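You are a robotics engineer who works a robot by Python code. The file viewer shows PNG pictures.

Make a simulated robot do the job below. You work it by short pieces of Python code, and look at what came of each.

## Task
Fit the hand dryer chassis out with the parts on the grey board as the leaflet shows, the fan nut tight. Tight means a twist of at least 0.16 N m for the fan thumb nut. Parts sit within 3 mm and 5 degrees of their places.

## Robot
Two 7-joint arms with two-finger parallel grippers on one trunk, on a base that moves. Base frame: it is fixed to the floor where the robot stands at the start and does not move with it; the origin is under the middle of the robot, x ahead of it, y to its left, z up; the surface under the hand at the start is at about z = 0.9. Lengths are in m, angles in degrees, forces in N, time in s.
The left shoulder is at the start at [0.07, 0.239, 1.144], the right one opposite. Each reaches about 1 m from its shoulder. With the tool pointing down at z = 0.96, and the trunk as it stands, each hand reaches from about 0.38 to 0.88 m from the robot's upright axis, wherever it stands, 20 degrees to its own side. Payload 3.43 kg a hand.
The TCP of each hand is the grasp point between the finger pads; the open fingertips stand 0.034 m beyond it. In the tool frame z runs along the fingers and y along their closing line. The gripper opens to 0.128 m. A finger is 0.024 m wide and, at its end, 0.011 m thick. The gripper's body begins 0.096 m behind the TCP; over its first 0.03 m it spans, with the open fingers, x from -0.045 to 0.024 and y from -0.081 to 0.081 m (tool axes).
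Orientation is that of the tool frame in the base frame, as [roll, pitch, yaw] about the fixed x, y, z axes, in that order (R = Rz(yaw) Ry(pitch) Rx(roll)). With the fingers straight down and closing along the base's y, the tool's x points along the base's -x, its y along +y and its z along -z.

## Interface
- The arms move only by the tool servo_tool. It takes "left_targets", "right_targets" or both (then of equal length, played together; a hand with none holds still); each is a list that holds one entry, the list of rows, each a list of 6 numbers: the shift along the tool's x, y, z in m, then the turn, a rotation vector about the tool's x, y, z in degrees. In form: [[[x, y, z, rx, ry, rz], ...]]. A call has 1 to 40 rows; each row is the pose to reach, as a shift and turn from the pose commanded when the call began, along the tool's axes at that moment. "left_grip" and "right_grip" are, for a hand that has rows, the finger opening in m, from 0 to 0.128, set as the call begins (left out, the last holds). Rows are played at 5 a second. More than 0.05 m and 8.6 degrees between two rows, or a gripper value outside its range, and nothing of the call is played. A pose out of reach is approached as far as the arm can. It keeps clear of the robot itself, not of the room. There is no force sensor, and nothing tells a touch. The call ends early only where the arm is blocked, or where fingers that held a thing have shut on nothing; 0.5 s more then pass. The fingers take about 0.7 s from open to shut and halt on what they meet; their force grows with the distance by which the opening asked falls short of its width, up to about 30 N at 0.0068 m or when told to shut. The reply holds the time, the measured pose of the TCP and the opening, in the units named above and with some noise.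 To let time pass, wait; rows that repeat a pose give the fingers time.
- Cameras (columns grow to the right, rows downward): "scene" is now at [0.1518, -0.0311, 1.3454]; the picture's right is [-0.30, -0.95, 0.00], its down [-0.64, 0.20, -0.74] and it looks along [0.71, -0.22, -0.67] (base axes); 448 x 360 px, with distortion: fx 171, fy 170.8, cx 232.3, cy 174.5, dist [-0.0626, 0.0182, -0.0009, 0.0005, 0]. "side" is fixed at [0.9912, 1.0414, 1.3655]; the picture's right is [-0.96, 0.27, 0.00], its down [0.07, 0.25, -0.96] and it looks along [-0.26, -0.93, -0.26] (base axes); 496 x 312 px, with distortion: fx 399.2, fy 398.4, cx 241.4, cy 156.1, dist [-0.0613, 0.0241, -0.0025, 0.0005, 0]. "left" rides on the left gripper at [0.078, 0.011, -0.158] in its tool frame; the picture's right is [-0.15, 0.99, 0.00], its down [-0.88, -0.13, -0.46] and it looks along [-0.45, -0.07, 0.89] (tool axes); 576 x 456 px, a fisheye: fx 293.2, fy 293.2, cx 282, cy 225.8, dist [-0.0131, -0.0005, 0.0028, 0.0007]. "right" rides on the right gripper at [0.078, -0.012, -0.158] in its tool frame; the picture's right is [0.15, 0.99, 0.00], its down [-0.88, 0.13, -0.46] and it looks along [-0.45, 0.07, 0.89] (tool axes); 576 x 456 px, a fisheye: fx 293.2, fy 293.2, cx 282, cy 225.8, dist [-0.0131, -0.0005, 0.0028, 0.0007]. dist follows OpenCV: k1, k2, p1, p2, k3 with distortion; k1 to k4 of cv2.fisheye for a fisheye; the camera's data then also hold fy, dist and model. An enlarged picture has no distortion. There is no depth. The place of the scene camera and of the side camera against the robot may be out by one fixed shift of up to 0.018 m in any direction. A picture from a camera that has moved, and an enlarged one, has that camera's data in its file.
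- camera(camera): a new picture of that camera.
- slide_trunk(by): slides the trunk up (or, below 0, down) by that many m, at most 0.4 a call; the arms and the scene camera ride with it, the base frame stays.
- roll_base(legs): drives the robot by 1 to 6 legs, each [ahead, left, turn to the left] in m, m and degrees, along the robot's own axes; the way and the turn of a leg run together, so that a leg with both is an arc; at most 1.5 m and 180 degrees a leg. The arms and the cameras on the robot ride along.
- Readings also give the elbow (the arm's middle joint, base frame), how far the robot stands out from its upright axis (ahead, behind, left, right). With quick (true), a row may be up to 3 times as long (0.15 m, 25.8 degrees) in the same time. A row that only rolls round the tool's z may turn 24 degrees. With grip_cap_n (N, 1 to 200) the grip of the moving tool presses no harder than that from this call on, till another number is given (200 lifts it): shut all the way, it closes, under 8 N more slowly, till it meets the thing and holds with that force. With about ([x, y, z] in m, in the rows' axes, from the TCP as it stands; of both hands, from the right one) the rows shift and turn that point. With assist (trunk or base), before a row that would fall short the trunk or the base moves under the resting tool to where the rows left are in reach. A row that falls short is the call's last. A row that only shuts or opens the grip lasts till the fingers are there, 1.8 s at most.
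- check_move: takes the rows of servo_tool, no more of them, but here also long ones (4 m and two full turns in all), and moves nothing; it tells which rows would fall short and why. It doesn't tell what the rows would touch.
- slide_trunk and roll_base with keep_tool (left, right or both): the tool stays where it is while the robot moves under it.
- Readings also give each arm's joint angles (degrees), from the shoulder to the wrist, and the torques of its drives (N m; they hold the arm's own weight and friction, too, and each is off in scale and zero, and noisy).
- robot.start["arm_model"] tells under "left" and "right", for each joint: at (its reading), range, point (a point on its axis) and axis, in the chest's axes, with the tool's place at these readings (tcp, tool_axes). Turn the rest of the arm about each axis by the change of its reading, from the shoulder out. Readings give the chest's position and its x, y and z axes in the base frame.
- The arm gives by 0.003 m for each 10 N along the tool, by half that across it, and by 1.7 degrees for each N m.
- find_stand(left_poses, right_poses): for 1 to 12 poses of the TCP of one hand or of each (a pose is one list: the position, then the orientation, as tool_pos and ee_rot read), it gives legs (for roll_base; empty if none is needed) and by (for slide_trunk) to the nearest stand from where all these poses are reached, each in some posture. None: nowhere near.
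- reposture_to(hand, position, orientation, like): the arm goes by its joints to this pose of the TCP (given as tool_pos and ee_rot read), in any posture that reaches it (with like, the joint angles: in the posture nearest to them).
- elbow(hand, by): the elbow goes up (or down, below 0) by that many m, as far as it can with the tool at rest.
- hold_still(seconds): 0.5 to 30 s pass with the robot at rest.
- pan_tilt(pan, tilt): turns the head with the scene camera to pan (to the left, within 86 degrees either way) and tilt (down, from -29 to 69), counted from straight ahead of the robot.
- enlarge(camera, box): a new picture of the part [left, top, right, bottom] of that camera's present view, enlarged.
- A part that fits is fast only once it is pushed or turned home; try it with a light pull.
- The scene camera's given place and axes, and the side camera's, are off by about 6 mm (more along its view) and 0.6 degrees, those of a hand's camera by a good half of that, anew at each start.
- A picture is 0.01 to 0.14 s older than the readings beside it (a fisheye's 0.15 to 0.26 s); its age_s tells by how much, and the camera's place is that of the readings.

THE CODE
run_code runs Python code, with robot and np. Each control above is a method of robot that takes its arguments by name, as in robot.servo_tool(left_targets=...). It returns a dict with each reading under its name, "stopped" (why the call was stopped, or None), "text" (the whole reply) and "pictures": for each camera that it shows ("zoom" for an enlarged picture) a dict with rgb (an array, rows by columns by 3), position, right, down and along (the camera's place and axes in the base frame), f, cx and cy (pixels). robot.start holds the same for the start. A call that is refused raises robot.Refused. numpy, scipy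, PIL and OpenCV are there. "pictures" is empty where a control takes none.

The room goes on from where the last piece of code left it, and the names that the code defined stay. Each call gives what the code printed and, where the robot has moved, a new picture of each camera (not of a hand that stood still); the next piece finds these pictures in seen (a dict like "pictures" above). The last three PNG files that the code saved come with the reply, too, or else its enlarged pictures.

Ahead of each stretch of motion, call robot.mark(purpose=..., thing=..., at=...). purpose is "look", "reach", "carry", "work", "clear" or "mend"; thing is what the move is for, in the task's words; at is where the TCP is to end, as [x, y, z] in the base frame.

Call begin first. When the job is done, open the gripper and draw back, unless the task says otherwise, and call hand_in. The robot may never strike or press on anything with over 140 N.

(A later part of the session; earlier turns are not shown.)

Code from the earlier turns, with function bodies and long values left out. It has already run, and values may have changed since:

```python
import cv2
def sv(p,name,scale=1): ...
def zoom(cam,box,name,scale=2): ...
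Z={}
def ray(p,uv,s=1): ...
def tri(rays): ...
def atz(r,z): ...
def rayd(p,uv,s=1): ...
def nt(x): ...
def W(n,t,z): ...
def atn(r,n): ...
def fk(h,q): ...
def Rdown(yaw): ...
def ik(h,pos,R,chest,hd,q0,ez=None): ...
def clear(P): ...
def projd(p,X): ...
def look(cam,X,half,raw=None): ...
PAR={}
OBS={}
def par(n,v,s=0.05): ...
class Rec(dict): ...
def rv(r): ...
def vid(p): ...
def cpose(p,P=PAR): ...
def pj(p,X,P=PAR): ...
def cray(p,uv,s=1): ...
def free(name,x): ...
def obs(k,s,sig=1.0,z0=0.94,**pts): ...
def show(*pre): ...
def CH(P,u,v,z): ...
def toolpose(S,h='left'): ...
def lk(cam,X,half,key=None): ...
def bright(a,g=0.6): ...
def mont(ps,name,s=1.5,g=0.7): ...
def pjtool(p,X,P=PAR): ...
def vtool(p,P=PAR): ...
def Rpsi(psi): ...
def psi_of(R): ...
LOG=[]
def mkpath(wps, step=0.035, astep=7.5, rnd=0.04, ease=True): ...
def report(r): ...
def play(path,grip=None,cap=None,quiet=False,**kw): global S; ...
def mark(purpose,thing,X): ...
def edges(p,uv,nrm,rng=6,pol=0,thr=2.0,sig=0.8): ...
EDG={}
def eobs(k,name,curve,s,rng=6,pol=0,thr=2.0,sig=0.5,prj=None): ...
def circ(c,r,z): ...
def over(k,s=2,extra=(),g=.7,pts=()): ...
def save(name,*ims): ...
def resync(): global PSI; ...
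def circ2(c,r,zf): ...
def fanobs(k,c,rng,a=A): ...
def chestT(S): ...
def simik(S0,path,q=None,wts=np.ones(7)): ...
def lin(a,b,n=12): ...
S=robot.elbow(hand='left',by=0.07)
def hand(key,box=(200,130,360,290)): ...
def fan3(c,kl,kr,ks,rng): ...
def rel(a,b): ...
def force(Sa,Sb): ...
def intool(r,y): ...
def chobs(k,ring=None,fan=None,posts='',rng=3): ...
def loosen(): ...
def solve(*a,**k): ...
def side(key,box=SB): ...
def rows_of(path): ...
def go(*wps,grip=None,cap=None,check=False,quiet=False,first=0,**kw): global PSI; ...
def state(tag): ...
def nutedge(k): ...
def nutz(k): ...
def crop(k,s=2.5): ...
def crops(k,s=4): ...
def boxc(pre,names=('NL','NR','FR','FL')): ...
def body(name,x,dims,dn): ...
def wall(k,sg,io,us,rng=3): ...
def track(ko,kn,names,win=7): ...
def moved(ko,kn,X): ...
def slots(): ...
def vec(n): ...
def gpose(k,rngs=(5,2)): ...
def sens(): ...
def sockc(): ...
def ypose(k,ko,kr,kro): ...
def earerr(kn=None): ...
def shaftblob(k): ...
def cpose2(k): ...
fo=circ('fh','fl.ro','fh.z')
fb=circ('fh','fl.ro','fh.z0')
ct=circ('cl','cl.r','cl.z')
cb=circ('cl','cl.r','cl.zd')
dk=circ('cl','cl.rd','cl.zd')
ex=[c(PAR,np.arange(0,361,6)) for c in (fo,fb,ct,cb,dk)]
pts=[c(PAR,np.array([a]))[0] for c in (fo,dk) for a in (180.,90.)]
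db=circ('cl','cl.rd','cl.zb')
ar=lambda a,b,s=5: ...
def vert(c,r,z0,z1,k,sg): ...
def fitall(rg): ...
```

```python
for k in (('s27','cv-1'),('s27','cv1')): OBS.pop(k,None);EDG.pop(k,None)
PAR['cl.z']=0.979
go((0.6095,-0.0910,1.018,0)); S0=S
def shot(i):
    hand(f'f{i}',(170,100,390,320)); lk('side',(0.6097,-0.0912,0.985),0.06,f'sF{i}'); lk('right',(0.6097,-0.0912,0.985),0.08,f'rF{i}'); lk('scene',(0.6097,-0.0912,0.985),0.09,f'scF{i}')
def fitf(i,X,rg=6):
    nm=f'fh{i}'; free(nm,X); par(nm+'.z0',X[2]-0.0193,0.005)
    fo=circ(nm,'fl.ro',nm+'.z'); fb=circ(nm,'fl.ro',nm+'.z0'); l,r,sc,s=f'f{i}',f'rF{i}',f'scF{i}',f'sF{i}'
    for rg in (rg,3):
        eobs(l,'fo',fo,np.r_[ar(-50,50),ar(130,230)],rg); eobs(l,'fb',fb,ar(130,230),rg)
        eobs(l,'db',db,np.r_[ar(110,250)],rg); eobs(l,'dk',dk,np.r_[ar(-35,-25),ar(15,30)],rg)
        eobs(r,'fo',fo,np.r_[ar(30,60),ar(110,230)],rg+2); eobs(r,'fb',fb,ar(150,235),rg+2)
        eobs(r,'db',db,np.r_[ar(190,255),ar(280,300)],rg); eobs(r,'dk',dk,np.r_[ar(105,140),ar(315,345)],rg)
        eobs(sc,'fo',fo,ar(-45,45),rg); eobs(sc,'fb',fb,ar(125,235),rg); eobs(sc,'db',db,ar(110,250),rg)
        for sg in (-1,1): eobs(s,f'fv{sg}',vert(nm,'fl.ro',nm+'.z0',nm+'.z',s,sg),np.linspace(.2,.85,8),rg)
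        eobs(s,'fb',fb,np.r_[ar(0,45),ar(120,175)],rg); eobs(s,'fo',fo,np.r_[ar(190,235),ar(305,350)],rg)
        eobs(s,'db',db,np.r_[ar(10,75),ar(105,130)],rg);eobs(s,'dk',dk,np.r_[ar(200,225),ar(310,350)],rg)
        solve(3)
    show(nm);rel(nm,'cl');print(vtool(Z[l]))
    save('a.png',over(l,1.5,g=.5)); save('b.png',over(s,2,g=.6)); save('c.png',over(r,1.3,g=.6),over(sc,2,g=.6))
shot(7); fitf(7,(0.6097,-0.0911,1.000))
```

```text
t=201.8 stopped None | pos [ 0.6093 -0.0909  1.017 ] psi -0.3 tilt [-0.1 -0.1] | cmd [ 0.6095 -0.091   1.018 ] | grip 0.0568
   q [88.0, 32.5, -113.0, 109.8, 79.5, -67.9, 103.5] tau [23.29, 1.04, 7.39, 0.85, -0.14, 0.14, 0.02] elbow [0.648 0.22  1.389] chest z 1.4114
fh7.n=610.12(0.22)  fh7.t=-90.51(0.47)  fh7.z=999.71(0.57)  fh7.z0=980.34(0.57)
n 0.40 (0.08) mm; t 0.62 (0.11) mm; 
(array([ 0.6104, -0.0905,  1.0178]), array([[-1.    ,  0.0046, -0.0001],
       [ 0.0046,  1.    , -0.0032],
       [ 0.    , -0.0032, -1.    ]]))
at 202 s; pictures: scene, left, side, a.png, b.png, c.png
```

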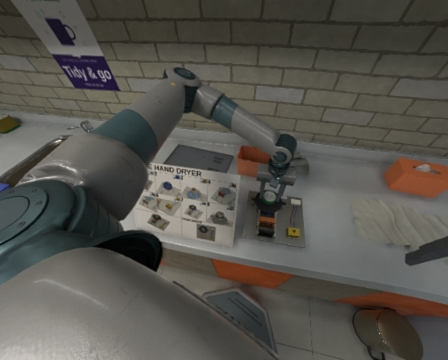

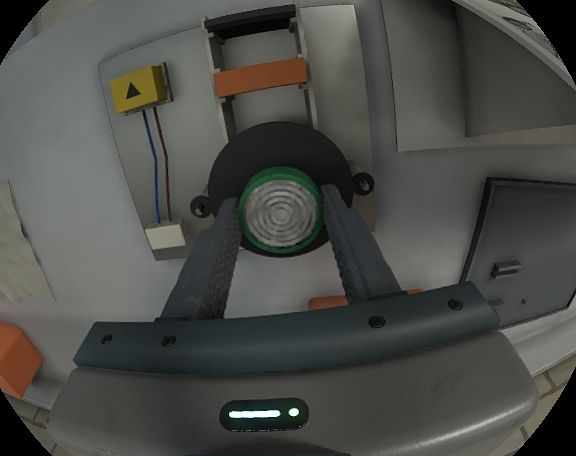

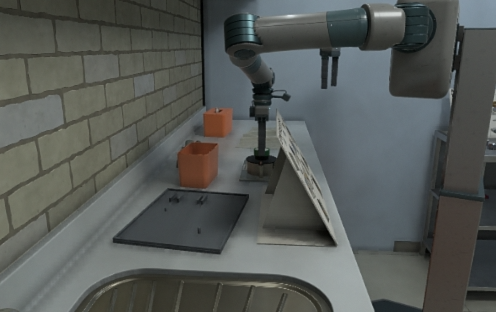

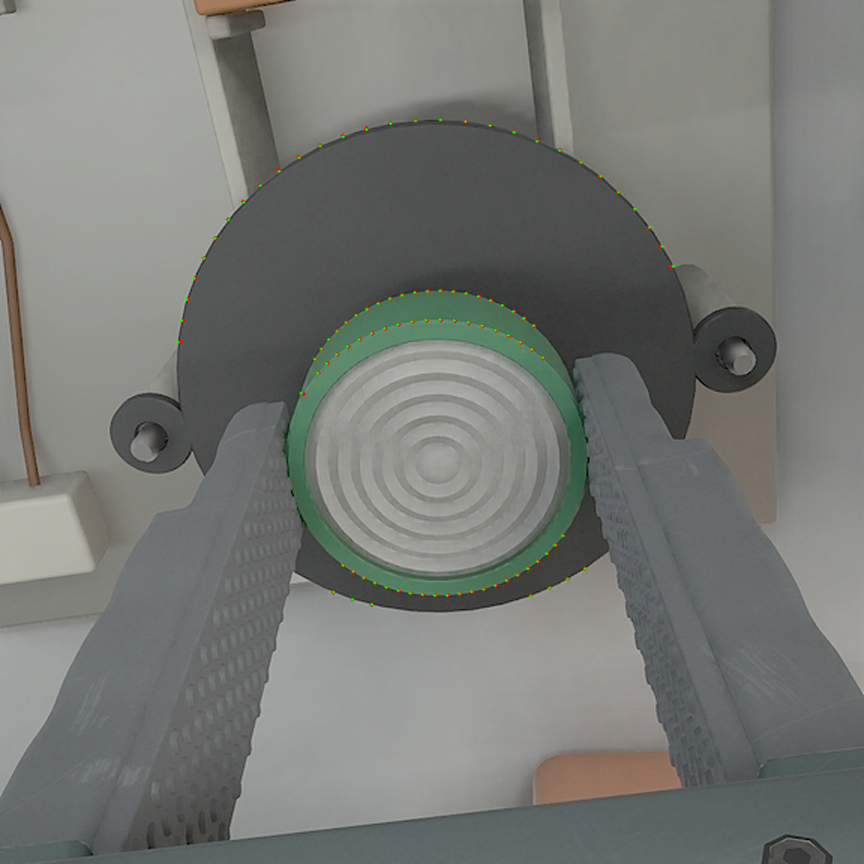

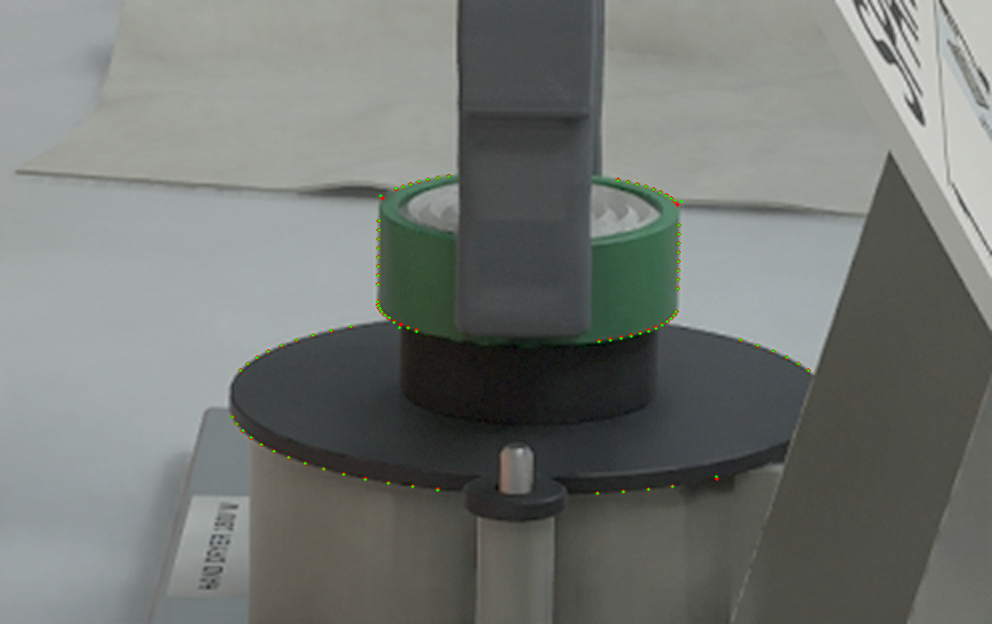

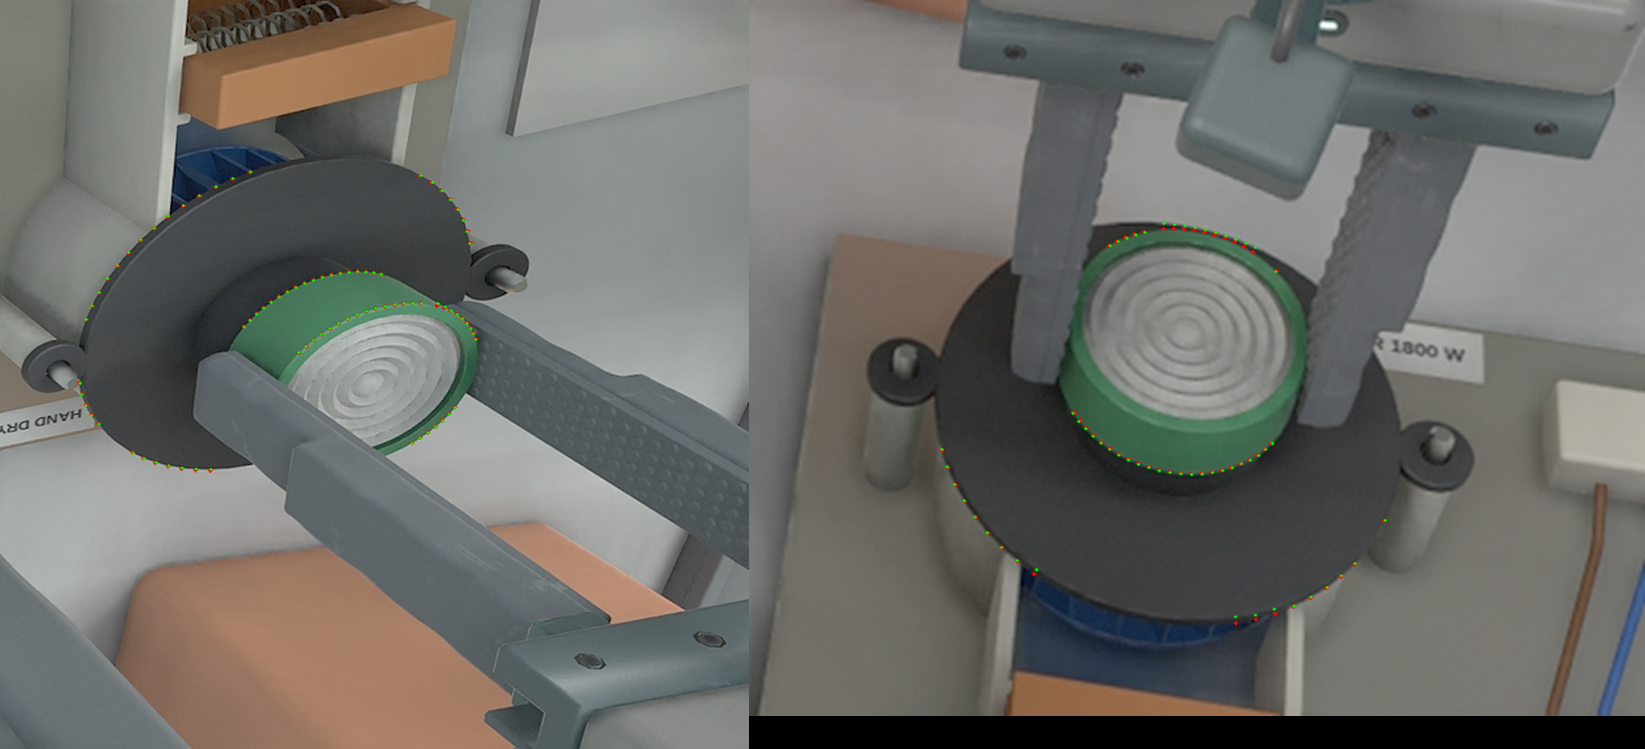

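```python
go((0.6092,-0.0914,1.017,0),(0.6092,-0.0914,1.0105,0),step=0.003,ease=False,rnd=0.0005); print(force(S0,S))
zz=nt(S['left_tool_pos'])[2] if 'left_tool_pos' in S else None
print(zz,[k for k in S])
shot(8); fitf(8,(0.6097,-0.0911,(zz or 1.0105)-0.018))
```

```text
t=202.7 stopped None | pos [ 0.6097 -0.089   1.0108] psi -0.3 tilt [-0.1 -0.2] | cmd [ 0.6092 -0.0914  1.0105] | grip 0.0568
   q [87.4, 32.5, -113.1, 109.5, 78.9, -67.5, 103.5] tau [23.33, 1.97, 7.04, 0.26, -0.09, -0.11, -0.03] elbow [0.648 0.221 1.38 ] chest z 1.4114
[-0.2575 -1.1181 -0.1054]
1.0108 ['stopped', 'text', 'clock', 'left_tool_pos', 'left_ee_rot', 'left_grip_width', 'left_joint angles', 'left_joint torques', 'left_elbow', 'right_tool_pos', 'right_ee_rot', 'right_grip_width', 'right_joint angles', 'right_joint torques', 'right_elbow', "left joints allow a turn about the tool's z of", 'trunk travel left (down, up)', 'robot x, y, heading', 'stands out', 'chest position', 'chest axes', 'head pan, tilt', 'pictures']
fh8.n=610.01(0.21)  fh8.t=-90.06(0.40)  fh8.z=993.32(0.56)  fh8.z0=974.05(0.56)
n 0.34 (0.07) mm; t 1.08 (0.11) mm; 
(array([ 0.6102, -0.09  ,  1.0116]), array([[-1.    ,  0.0029,  0.0009],
       [ 0.0029,  1.    , -0.0027],
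       [-0.0009, -0.0027, -1.    ]]))
at 203 s; pictures: scene, left, side, a.png, b.png, c.png
```

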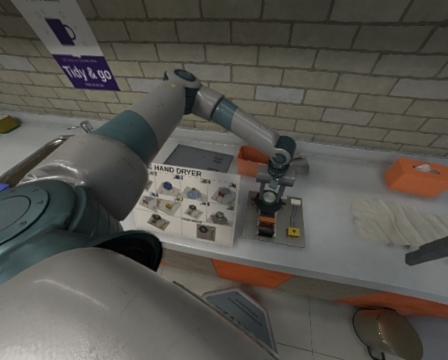

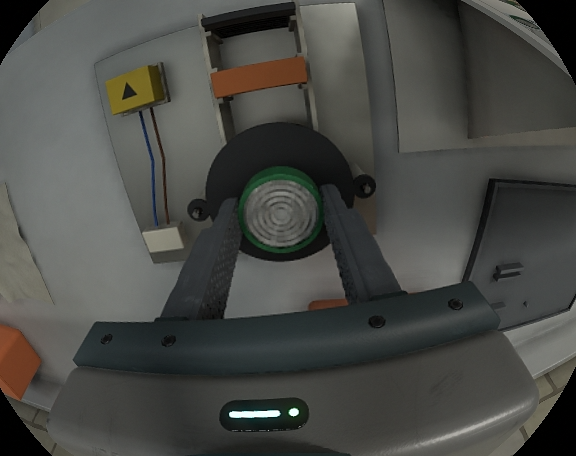

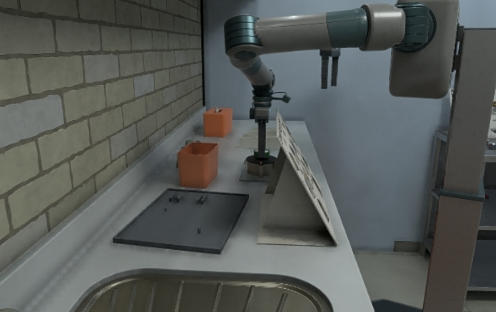

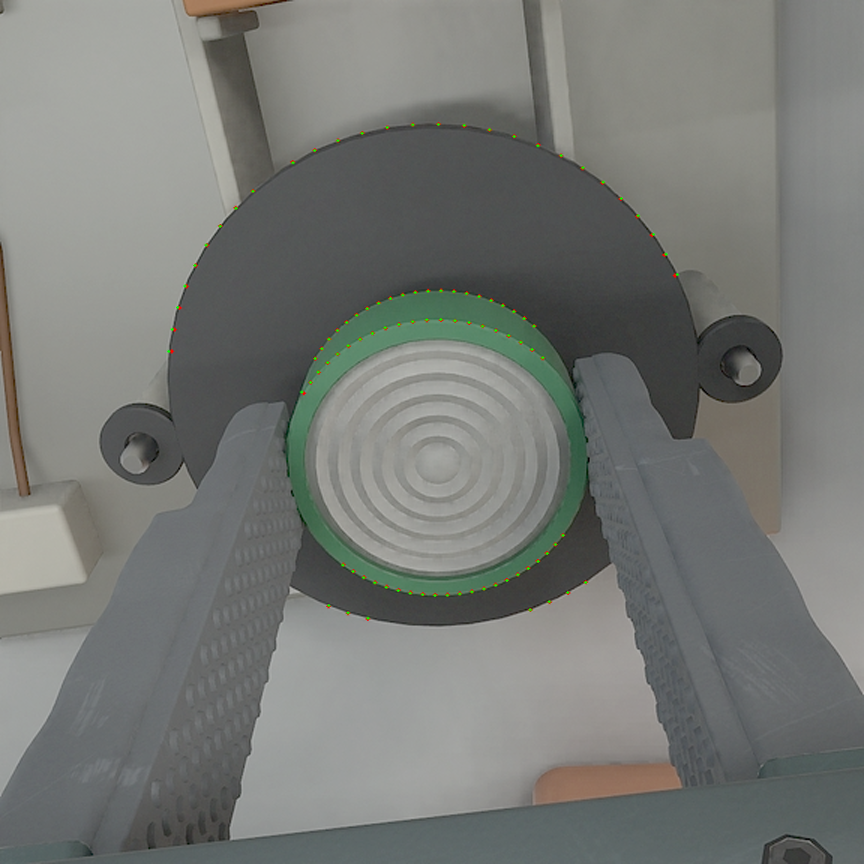

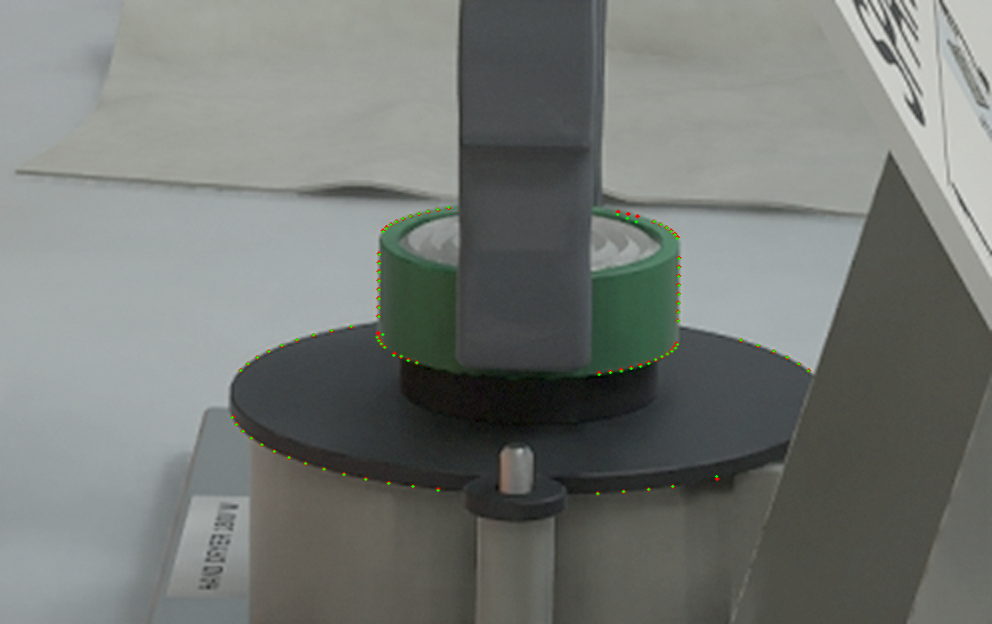

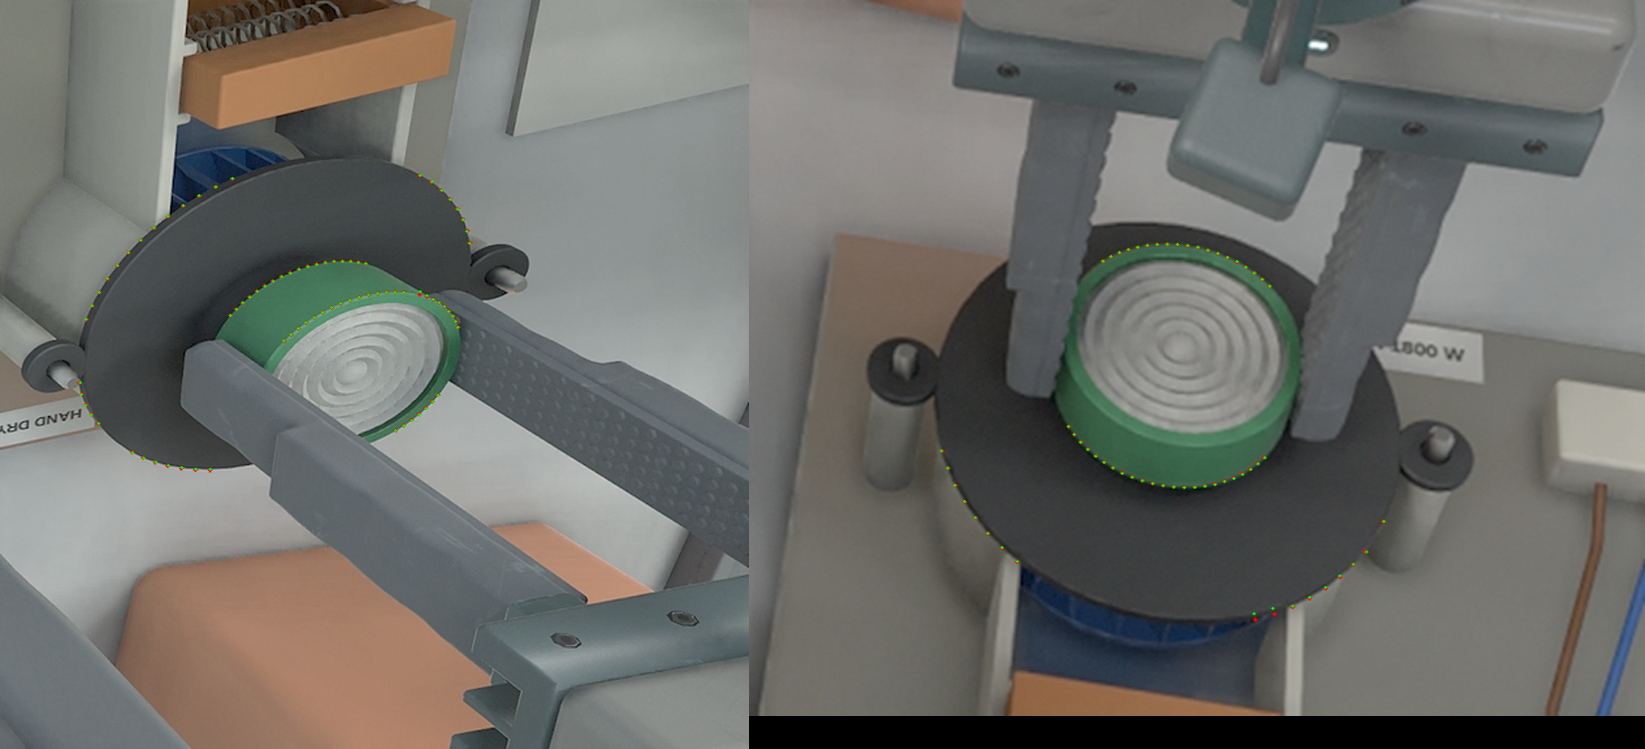

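```python
mark('work','filter cap',(0.6097,-0.0912,1.0005))
S1=S
go((0.6089,-0.0922,1.006,0),(0.6089,-0.0922,0.9955,0),step=0.004,ease=False,rnd=0.0005); print(force(S0,S),force(S1,S))
zz=nt(S['left_tool_pos'])[2]
shot(9); fitf(9,(0.6097,-0.0911,zz-0.0175))
```

```text
t=203.8 stopped None | pos [ 0.6109 -0.0916  1.0069] psi -0.4 tilt [ 0.2 -0. ] | cmd [ 0.6089 -0.0922  0.9955] | grip 0.0568
   q [87.4, 31.8, -114.0, 108.6, 78.9, -66.7, 103.5] tau [13.93, -1.37, 1.1, -0.56, -0.28, 1.04, 0.03] elbow [0.648 0.215 1.38 ] chest z 1.4111
[ 0.0345  4.0062 22.7668] [ 0.2915  5.1236 22.8861]
fh9.n=609.74(0.21)  fh9.t=-91.17(0.36)  fh9.z=988.45(0.55)  fh9.z0=969.24(0.55)
n 0.01 (0.07) mm; t -0.05 (0.11) mm; 
(array([ 0.61  , -0.0911,  1.0062]), array([[-1.    ,  0.0026,  0.0033],
       [ 0.0026,  1.    , -0.0011],
       [-0.0033, -0.0011, -1.    ]]))
at 204 s; pictures: scene, left, side, a.png, b.png, c.png
```

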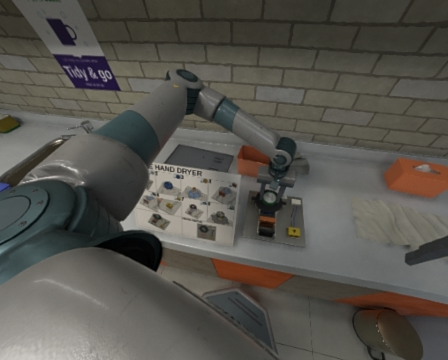

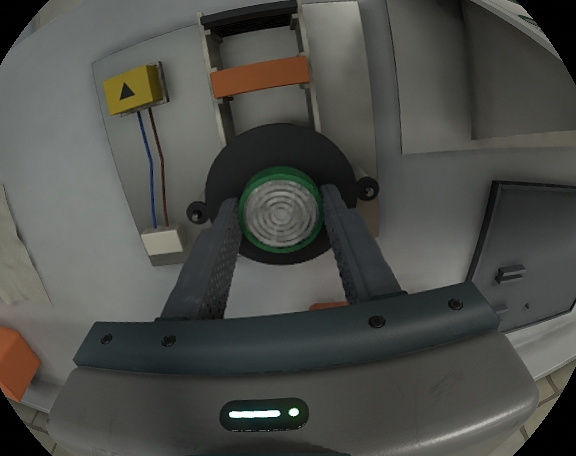

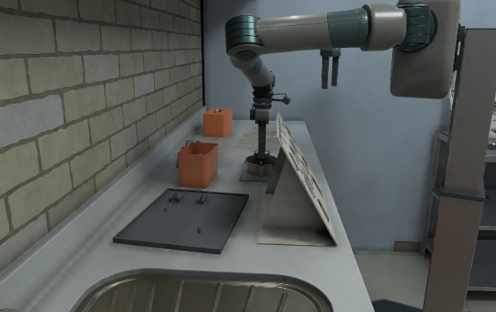

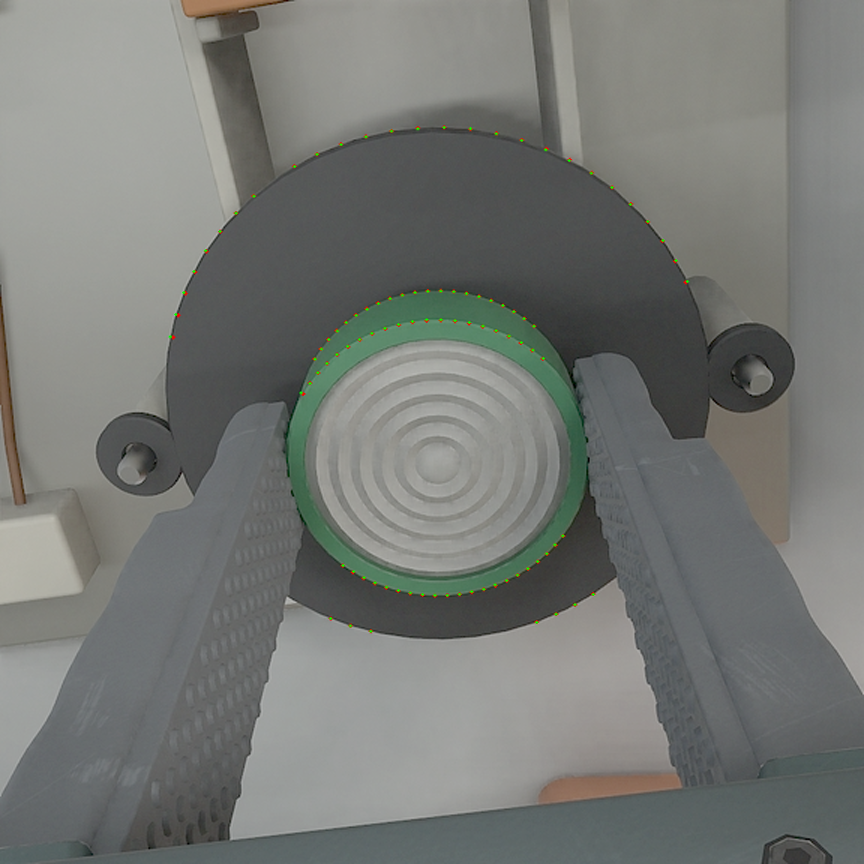

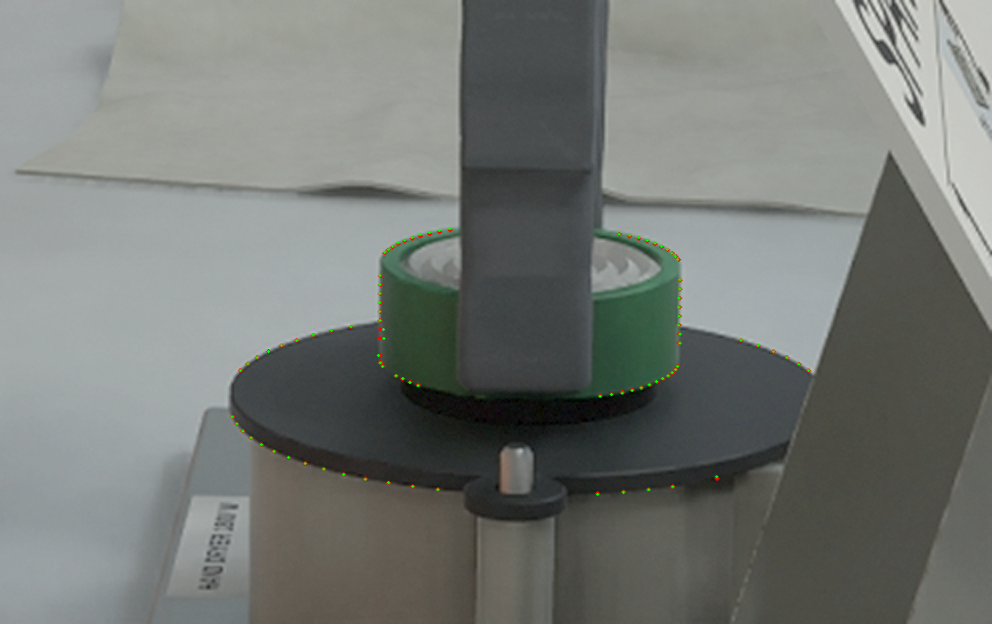

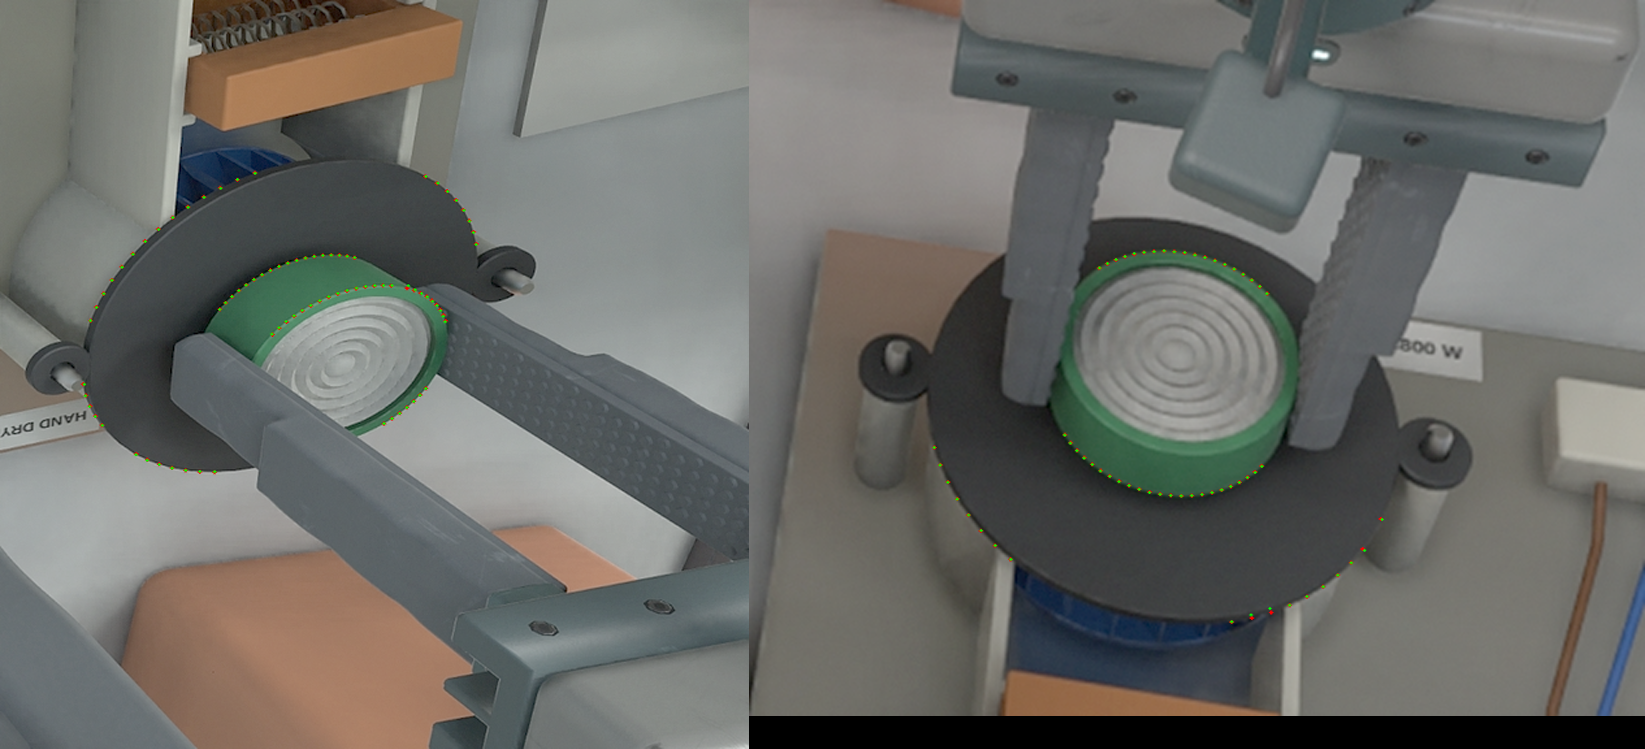

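```python
go((0.6089,-0.0920,1.0080,0),step=0.006,ease=False); print(force(S0,S),force(S1,S))
zz=nt(S['left_tool_pos'])[2]
shot(10); fitf(10,(0.6097,-0.0911,0.9888))
a=robot.enlarge(camera='scene',box=[180,195,240,250])['pictures']['zoom']['rgb']
b=robot.enlarge(camera='scene',box=[130,190,190,245])['pictures']['zoom']['rgb']
save('a.png',cv2.resize(b,None,fx=2,fy=2,interpolation=cv2.INTER_CUBIC),cv2.resize(a,None,fx=2,fy=2,interpolation=cv2.INTER_CUBIC))
```

```text
t=204.8 stopped None | pos [ 0.6109 -0.0915  1.0064] psi -0.4 tilt [ 0.2 -0. ] | cmd [ 0.6089 -0.092   1.008 ] | grip 0.0568
   q [87.6, 32.0, -114.1, 109.3, 78.6, -66.9, 104.1] tau [25.29, 1.53, 7.68, 1.03, 0.11, -0.4, 0.0] elbow [0.647 0.22  1.383] chest z 1.411
[ 0.4794 -2.5001 -4.6534] [ 0.7465 -1.3853 -4.5459]
fh10.n=609.84(0.21)  fh10.t=-91.10(0.33)  fh10.z=988.46(0.55)  fh10.z0=969.21(0.55)
n 0.07 (0.06) mm; t -0.04 (0.11) mm; 
(array([ 0.6101, -0.091 ,  1.0058]), array([[-1.    ,  0.0026,  0.0035],
       [ 0.0026,  1.    , -0.0004],
       [-0.0035, -0.0003, -1.    ]]))
at 205 s; pictures: scene, side, b.png, c.png, a.png
```

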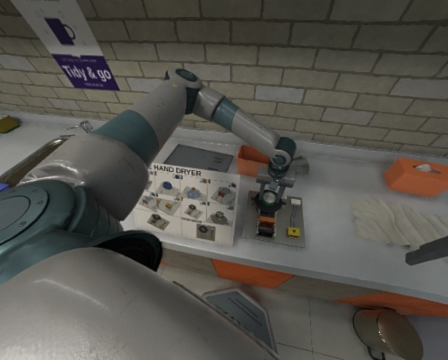

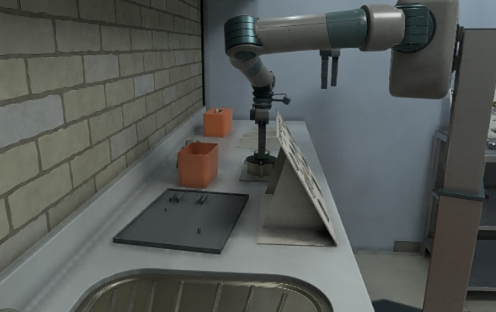

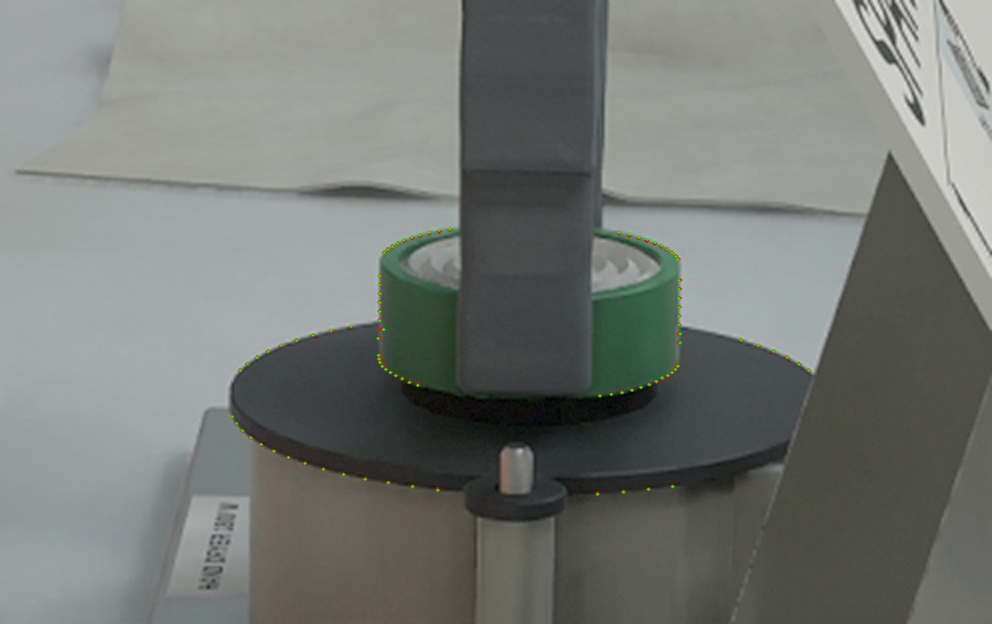

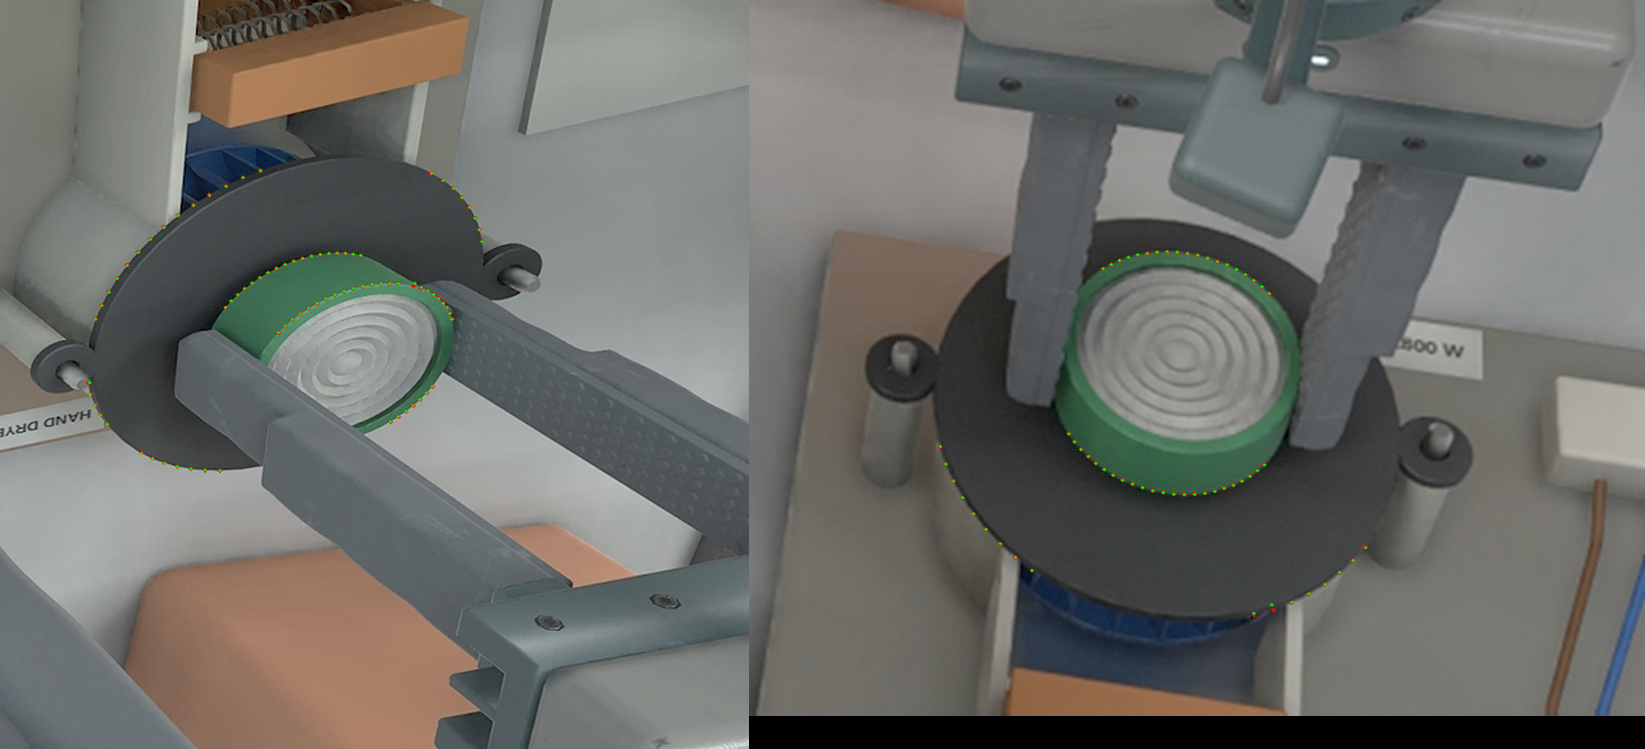

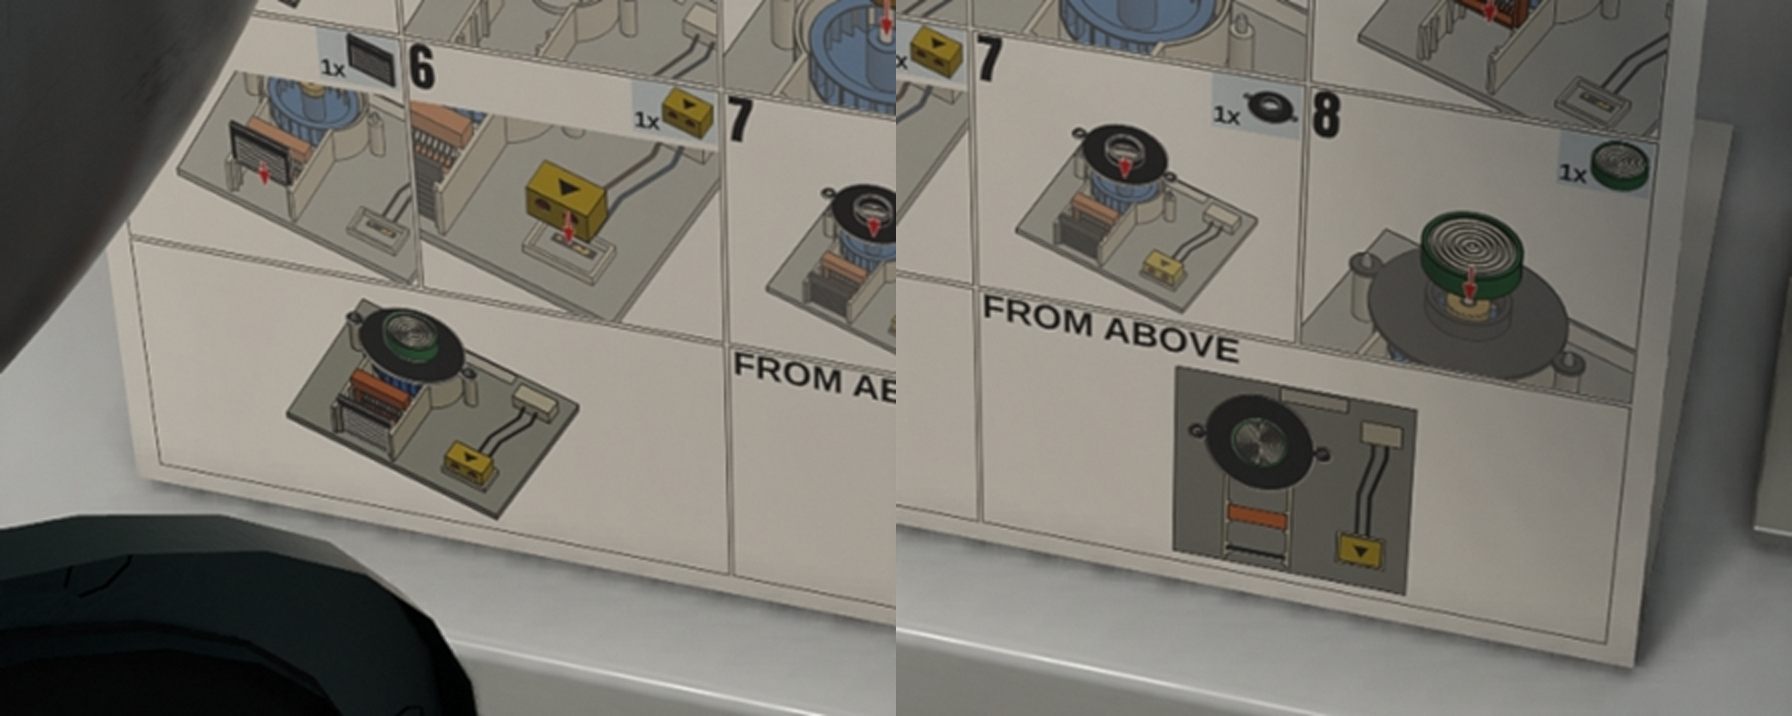

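```python
print(list(Z.keys()))
prev=None
for i,(c,R,s) in enumerate(LOG):
    p=nt(s['left_tool_pos'])
    f=force(prev,s) if prev else np.zeros(3)
    print(i,'t=%.1f'%s['clock'],'cmd',np.round(c*1e3,1),'psi %.1f'%psi_of(R),'meas',np.round(p*1e3,1),'rot',np.round(s['left_ee_rot'],1),'g %.4f'%s['left_grip_width'],'dF',np.round(f,1))
    prev=s
```

```text
-91.8 995.3] psi -110.0 meas [610.4 -90.1 995.2] rot [-179.9    0.4   49.2] g 0.0247 dF [ 0.5 -4.9 -0.9]
35 t=93.2 cmd [610.  -91.8 995.1] psi -170.0 meas [610.1 -89.9 995. ] rot [-179.9    0.1  -10.3] g 0.0247 dF [-2.2  3.2 -0.2]
36 t=94.6 cmd [610.  -91.8 994.9] psi 140.0 meas [610.4 -89.7 995. ] rot [-180.     0.   -60.2] g 0.0251 dF [ 1.  -1.3  0.2]
37 t=96.0 cmd [610.  -91.8 994.9] psi 132.0 meas [611.  -91.6 994.7] rot [179.8   0.1 -68.2] g 0.0251 dF [-0.9  0.2  0.4]
38 t=97.4 cmd [610.  -91.8 994.9] psi 118.0 meas [610.1 -90.7 995.5] rot [179.9   0.  -82. ] g 0.0241 dF [-0.2 -0.2  2.9]
39 t=98.2 cmd [610.  -91.8 994.9] psi 114.0 meas [610.3 -90.8 995.5] rot [179.8   0.  -86. ] g 0.0241 dF [-0.3  0.3  0.5]
40 t=99.2 cmd [610.  -91.8 994.9] psi 106.0 meas [610.2 -90.7 995.4] rot [179.8   0.  -93.8] g 0.0241 dF [-0.5  0.9 -2.8]
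41 t=100.5 cmd [ 610.   -91.8 1020. ] psi 106.0 meas [ 609.2  -90.6 1020.2] rot [179.8  -0.3 -94.4] g 0.0400 dF [ 2.6 -0.1  0.4]
42 t=105.7 cmd [ 857.8  197.6 1012. ] psi -96.7 meas [ 858.9  199.4 1011.4] rot [179.9   0.1  62.7] g 0.0400 dF [-0.2 -0.2  0.5]
43 t=107.7 cmd [856.7 196.  984.5] psi -96.7 meas [858.2 197.1 985.6] rot [180.    0.1  62.8] g 0.0338 dF [-0.7 -1.   0.5]
44 t=108.2 cmd [856.7 196.  984.5] psi -96.7 meas [858.3 197.1 985.7] rot [-179.9    0.    62.8] g 0.0170 dF [0.1 1.1 1.5]
45 t=109.5 cmd [ 856.7  196.  1020. ] psi -96.7 meas [ 856.8  199.  1019.2] rot [-179.9    0.    62.8] g 0.0170 dF [ 0.8 -0.  -2.6]
46 t=114.9 cmd [ 517.7  -91.7 1040. ] psi -89.9 meas [ 517.5  -93.4 1040. ] rot [179.9   0.1  69.5] g 0.0170 dF [0.5 0.5 1.7]
47 t=115.7 cmd [ 517.8  -89.8 1035.8] psi -89.7 meas [ 518.5  -89.9 1034.4] rot [179.9   0.1  69.5] g 0.0170 dF [-0.1  0.1 -0.3]
48 t=117.1 cmd [ 517.   -89.8 1028.8] psi -89.7 meas [ 517.9  -90.  1030. ] rot [179.9   0.2  69.9] g 0.0170 dF [ 0.4 -2.1  1.3]
49 t=119.1 cmd [516.8 -90.3 984.5] psi -89.7 meas [517.8 -89.1 988.4] rot [179.8   0.1  69.8] g 0.0170 dF [2.3 0.1 7.8]
50 t=119.8 cmd [516.8 -90.3 981. ] psi -89.7 meas [517.9 -89.1 988.3] rot [180.    0.1  69.8] g 0.0170 dF [-2.2  1.7  7. ]
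51 t=120.9 cmd [516.8 -90.3 990.5] psi -89.7 meas [519.  -89.6 991. ] rot [180.    0.2  69.8] g 0.0170 dF [  0.2  -2.1 -17.2]
52 t=122.1 cmd [516.8 -90.6 979. ] psi -89.7 meas [518.3 -91.  987.9] rot [179.9   0.1  69.8] g 0.0170 dF [-0.6  3.1 24.4]
53 t=122.8 cmd [516.8 -90.6 987. ] psi -89.7 meas [518.6 -90.9 988. ] rot [-179.9    0.1   69.8] g 0.0170 dF [ -0.9  -2.5 -18. ]
54 t=124.0 cmd [ 516.8  -90.6 1010. ] psi -89.7 meas [ 516.3  -90.  1009. ] rot [-179.9    0.1   69.8] g 0.0299 dF [ 0.6  0.7 -7.3]
55 t=128.1 cmd [ 777.2  205.6 1012. ] psi -96.7 meas [ 779.5  208.5 1013.2] rot [-179.9    0.2   62.7] g 0.0238 dF [-1.5  0.6  5.1]
56 t=130.2 cmd [776.2 204.7 982.1] psi -96.7 meas [777.8 205.9 979.8] rot [-179.9    0.1   62.7] g 0.0238 dF [ 0.2 -0.3 -0.2]
57 t=130.7 cmd [776.2 204.7 982.1] psi -96.7 meas [777.4 205.6 979.7] rot [-179.9    0.1   62.7] g 0.0051 dF [ 1.1  0.2 -0.2]
58 t=132.1 cmd [ 776.2  204.7 1020. ] psi -96.7 meas [ 777.   206.4 1021.1] rot [-179.9    0.2   62.7] g 0.0051 dF [-0.1 -0.1 -2.2]
59 t=137.4 cmd [ 471.7  -90.8 1035. ] psi -89.8 meas [ 471.6  -90.3 1033.2] rot [-179.9    0.5   69.8] g 0.0051 dF [ 0.5  0.1 -0.6]
60 t=138.7 cmd [ 471.5  -91.6 1027. ] psi -90.0 meas [ 470.7  -91.3 1025.9] rot [-179.9    0.5   69.8] g 0.0051 dF [-0.8 -0.6 -1.5]
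61 t=140.7 cmd [471.5 -91.9 979.5] psi -90.0 meas [472.2 -90.9 985.3] rot [180.    0.1  69.2] g 0.0051 dF [ 0.9  0.6 14.7]
62 t=141.8 cmd [471.5 -91.9 987.8] psi -90.0 meas [472.  -91.5 988.6] rot [-179.9    0.1   69.3] g 0.0051 dF [  0.1  -2.7 -15.4]
63 t=142.8 cmd [471.5 -91.9 977.5] psi -90.0 meas [472.2 -90.8 985.8] rot [180.    0.1  69.2] g 0.0051 dF [-0.7  2.9 20.2]
64 t=143.3 cmd [471.5 -91.9 985. ] psi -90.0 meas [472.6 -90.7 985.9] rot [-179.7    0.1   69.2] g 0.0051 dF [ -1.2  -1.6 -15. ]
65 t=144.6 cmd [ 471.5  -91.9 1015. ] psi -90.0 meas [ 470.1  -90.9 1014.5] rot [180.    0.   69.5] g 0.0180 dF [ 1.6  0.7 -2.9]
66 t=150.2 cmd [720.2 296.8 982. ] psi -53.3 meas [720.8 298.8 982.7] rot [-179.7    0.3  106. ] g 0.0606 dF [-0.7 -0.4  6.2]
67 t=151.6 cmd [720.8 295.5 953.6] psi -53.3 meas [721.4 297.5 953.4] rot [-179.7    0.3  106. ] g 0.0606 dF [-0.7 -0.1  0.5]
68 t=152.6 cmd [720.8 295.5 953.6] psi -53.3 meas [721.1 297.8 953.3] rot [179.9   0.4 105.9] g 0.0429 dF [ 0.8  0.1 -1. ]
69 t=153.9 cmd [720.8 295.5 985. ] psi -53.3 meas [721.4 296.6 984. ] rot [179.8   0.4 105.9] g 0.0429 dF [ 0.1  0.2 -0.7]
70 t=160.3 cmd [ 499.8 -201.2  970.5] psi -0.0 meas [ 499.5 -199.1  969.6] rot [-179.8    0.2  159.4] g 0.0429 dF [ -0.3  -0.6 -11.3]
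71 t=161.1 cmd [ 500.3 -202.5  967. ] psi -0.0 meas [ 501.5 -200.1  967.3] rot [-179.7    0.1  159.4] g 0.0429 dF [-0.2  0.7  2.5]
72 t=161.7 cmd [ 500.6 -203.3  965. ] psi -0.0 meas [ 500.6 -202.4  965.6] rot [-179.7    0.1  159.4] g 0.0429 dF [-0.2  0.2 -0.8]
73 t=163.0 cmd [ 500.6 -203.2  958.5] psi -0.0 meas [ 501.6 -201.5  962.8] rot [-179.7    0.2  159.4] g 0.0429 dF [-1.3  1.6  8.9]
74 t=164.3 cmd [ 499.9 -202.2  955. ] psi -0.0 meas [ 500.  -200.7  957.6] rot [-179.8    0.2  159.4] g 0.0429 dF [ 0.7 -2.3 -5.1]
75 t=165.0 cmd [ 499.9 -202.2  950. ] psi -0.0 meas [ 500.  -200.7  957.6] rot [-179.8    0.2  159.4] g 0.0429 dF [ 0.3  1.2 10.3]
76 t=165.9 cmd [ 499.9 -202.2  959.5] psi -0.0 meas [ 500.  -200.7  957.6] rot [-179.8    0.2  159.4] g 0.0429 dF [  1.8  -1.4 -19.1]
77 t=166.8 cmd [ 499.9 -202.2  957. ] psi -0.0 meas [ 499.8 -200.9  957.4] rot [180.    0.  159.6] g 0.0581 dF [-1.2  0.1  4.9]
78 t=173.5 cmd [866.2 391.2 975. ] psi -6.8 meas [867.8 391.8 975.1] rot [-179.8    0.1  152.7] g 0.0660 dF [-0.4 -2.5  4.3]
79 t=174.8 cmd [864.6 391.5 947.8] psi -6.8 meas [865.8 393.  948.2] rot [-179.8    0.   152.7] g 0.0600 dF [-0.4  0.1  1.1]
80 t=175.8 cmd [864.6 391.5 947.8] psi -6.8 meas [866.1 393.2 948.4] rot [-179.6   -0.2  152.6] g 0.0490 dF [ 0.5 -0.5 -1.1]
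81 t=177.2 cmd [864.6 391.5 975. ] psi -6.8 meas [867.8 391.4 974.9] rot [-179.6   -0.1  152.6] g 0.0490 dF [ 0.4  1.3 -1.3]
82 t=183.2 cmd [ 609.5  -91.5 1015. ] psi -0.0 meas [ 609.   -92.5 1014.2] rot [-179.8    0.   159.3] g 0.0490 dF [ 0.3  0.8 -6. ]
83 t=184.2 cmd [ 609.   -89.6 1012.2] psi 0.1 meas [ 610.7  -89.3 1012.3] rot [-179.8   -0.1  159.3] g 0.0490 dF [-0.2  0.3 -0.5]
84 t=185.2 cmd [ 608.8  -91.2 1011.2] psi 0.2 meas [ 609.6  -91.4 1012.3] rot [-179.8   -0.2  159.8] g 0.0490 dF [ 0.1 -0.7 -0.5]
85 t=187.0 cmd [ 608.6  -92.2 1005.2] psi -0.1 meas [ 608.   -90.4 1004.5] rot [-179.8   -0.1  159.2] g 0.0490 dF [0.2 0.6 0.1]
86 t=188.4 cmd [608.6 -92.2 991.5] psi -0.1 meas [610.2 -91.  997.7] rot [-179.8   -0.1  159.2] g 0.0490 dF [-2.   2.6 13.4]
87 t=189.2 cmd [608.6 -92.2 999.8] psi -0.1 meas [610.2 -91.  997.7] rot [-179.8   -0.1  159.2] g 0.0490 dF [  2.1  -2.2 -17.6]
88 t=189.9 cmd [608.6 -92.2 998. ] psi -0.0 meas [608.9 -91.2 998.8] rot [-179.8   -0.1  159.2] g 0.0641 dF [ 0.4 -1.1  4.1]
89 t=194.2 cmd [718.1 213.9 975. ] psi -0.0 meas [718.4 215.6 975.9] rot [-179.8   -0.1  159.2] g 0.0739 dF [-0.7  0.1  8. ]
90 t=195.2 cmd [718.7 213.2 947. ] psi -0.0 meas [718.5 214.8 946.8] rot [-179.8   -0.2  159.2] g 0.0681 dF [-0.2  0.2  1.3]
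91 t=196.5 cmd [718.7 213.2 947. ] psi -0.0 meas [718.9 215.8 947.1] rot [-179.9   -0.1  159.2] g 0.0568 dF [ 0.4 -0.3 -0.9]
92 t=201.0 cmd [ 608.8  -92.2 1027. ] psi -0.0 meas [ 609.5  -91.7 1026.9] rot [-179.9   -0.1  159.2] g 0.0568 dF [-0.1 -0.2 -8.2]
93 t=201.8 cmd [ 609.5  -91.  1018. ] psi -0.0 meas [ 609.3  -90.9 1017. ] rot [-179.9   -0.1  159.2] g 0.0568 dF [-0.   0.4  1.3]
94 t=202.7 cmd [ 609.2  -91.4 1010.5] psi -0.0 meas [ 609.7  -89.  1010.8] rot [-179.8   -0.1  159.2] g 0.0568 dF [-0.3 -1.1 -0.1]
95 t=203.8 cmd [608.9 -92.2 995.5] psi -0.0 meas [ 610.9  -91.6 1006.9] rot [180.    0.2 159.1] g 0.0568 dF [ 0.3  5.1 22.9]
96 t=204.8 cmd [ 608.9  -92.  1008. ] psi -0.0 meas [ 610.9  -91.5 1006.4] rot [180.    0.2 159.1] g 0.0568 dF [  0.4  -6.4 -27.5]
at 205 s; pictures: none, as the robot has not moved
```

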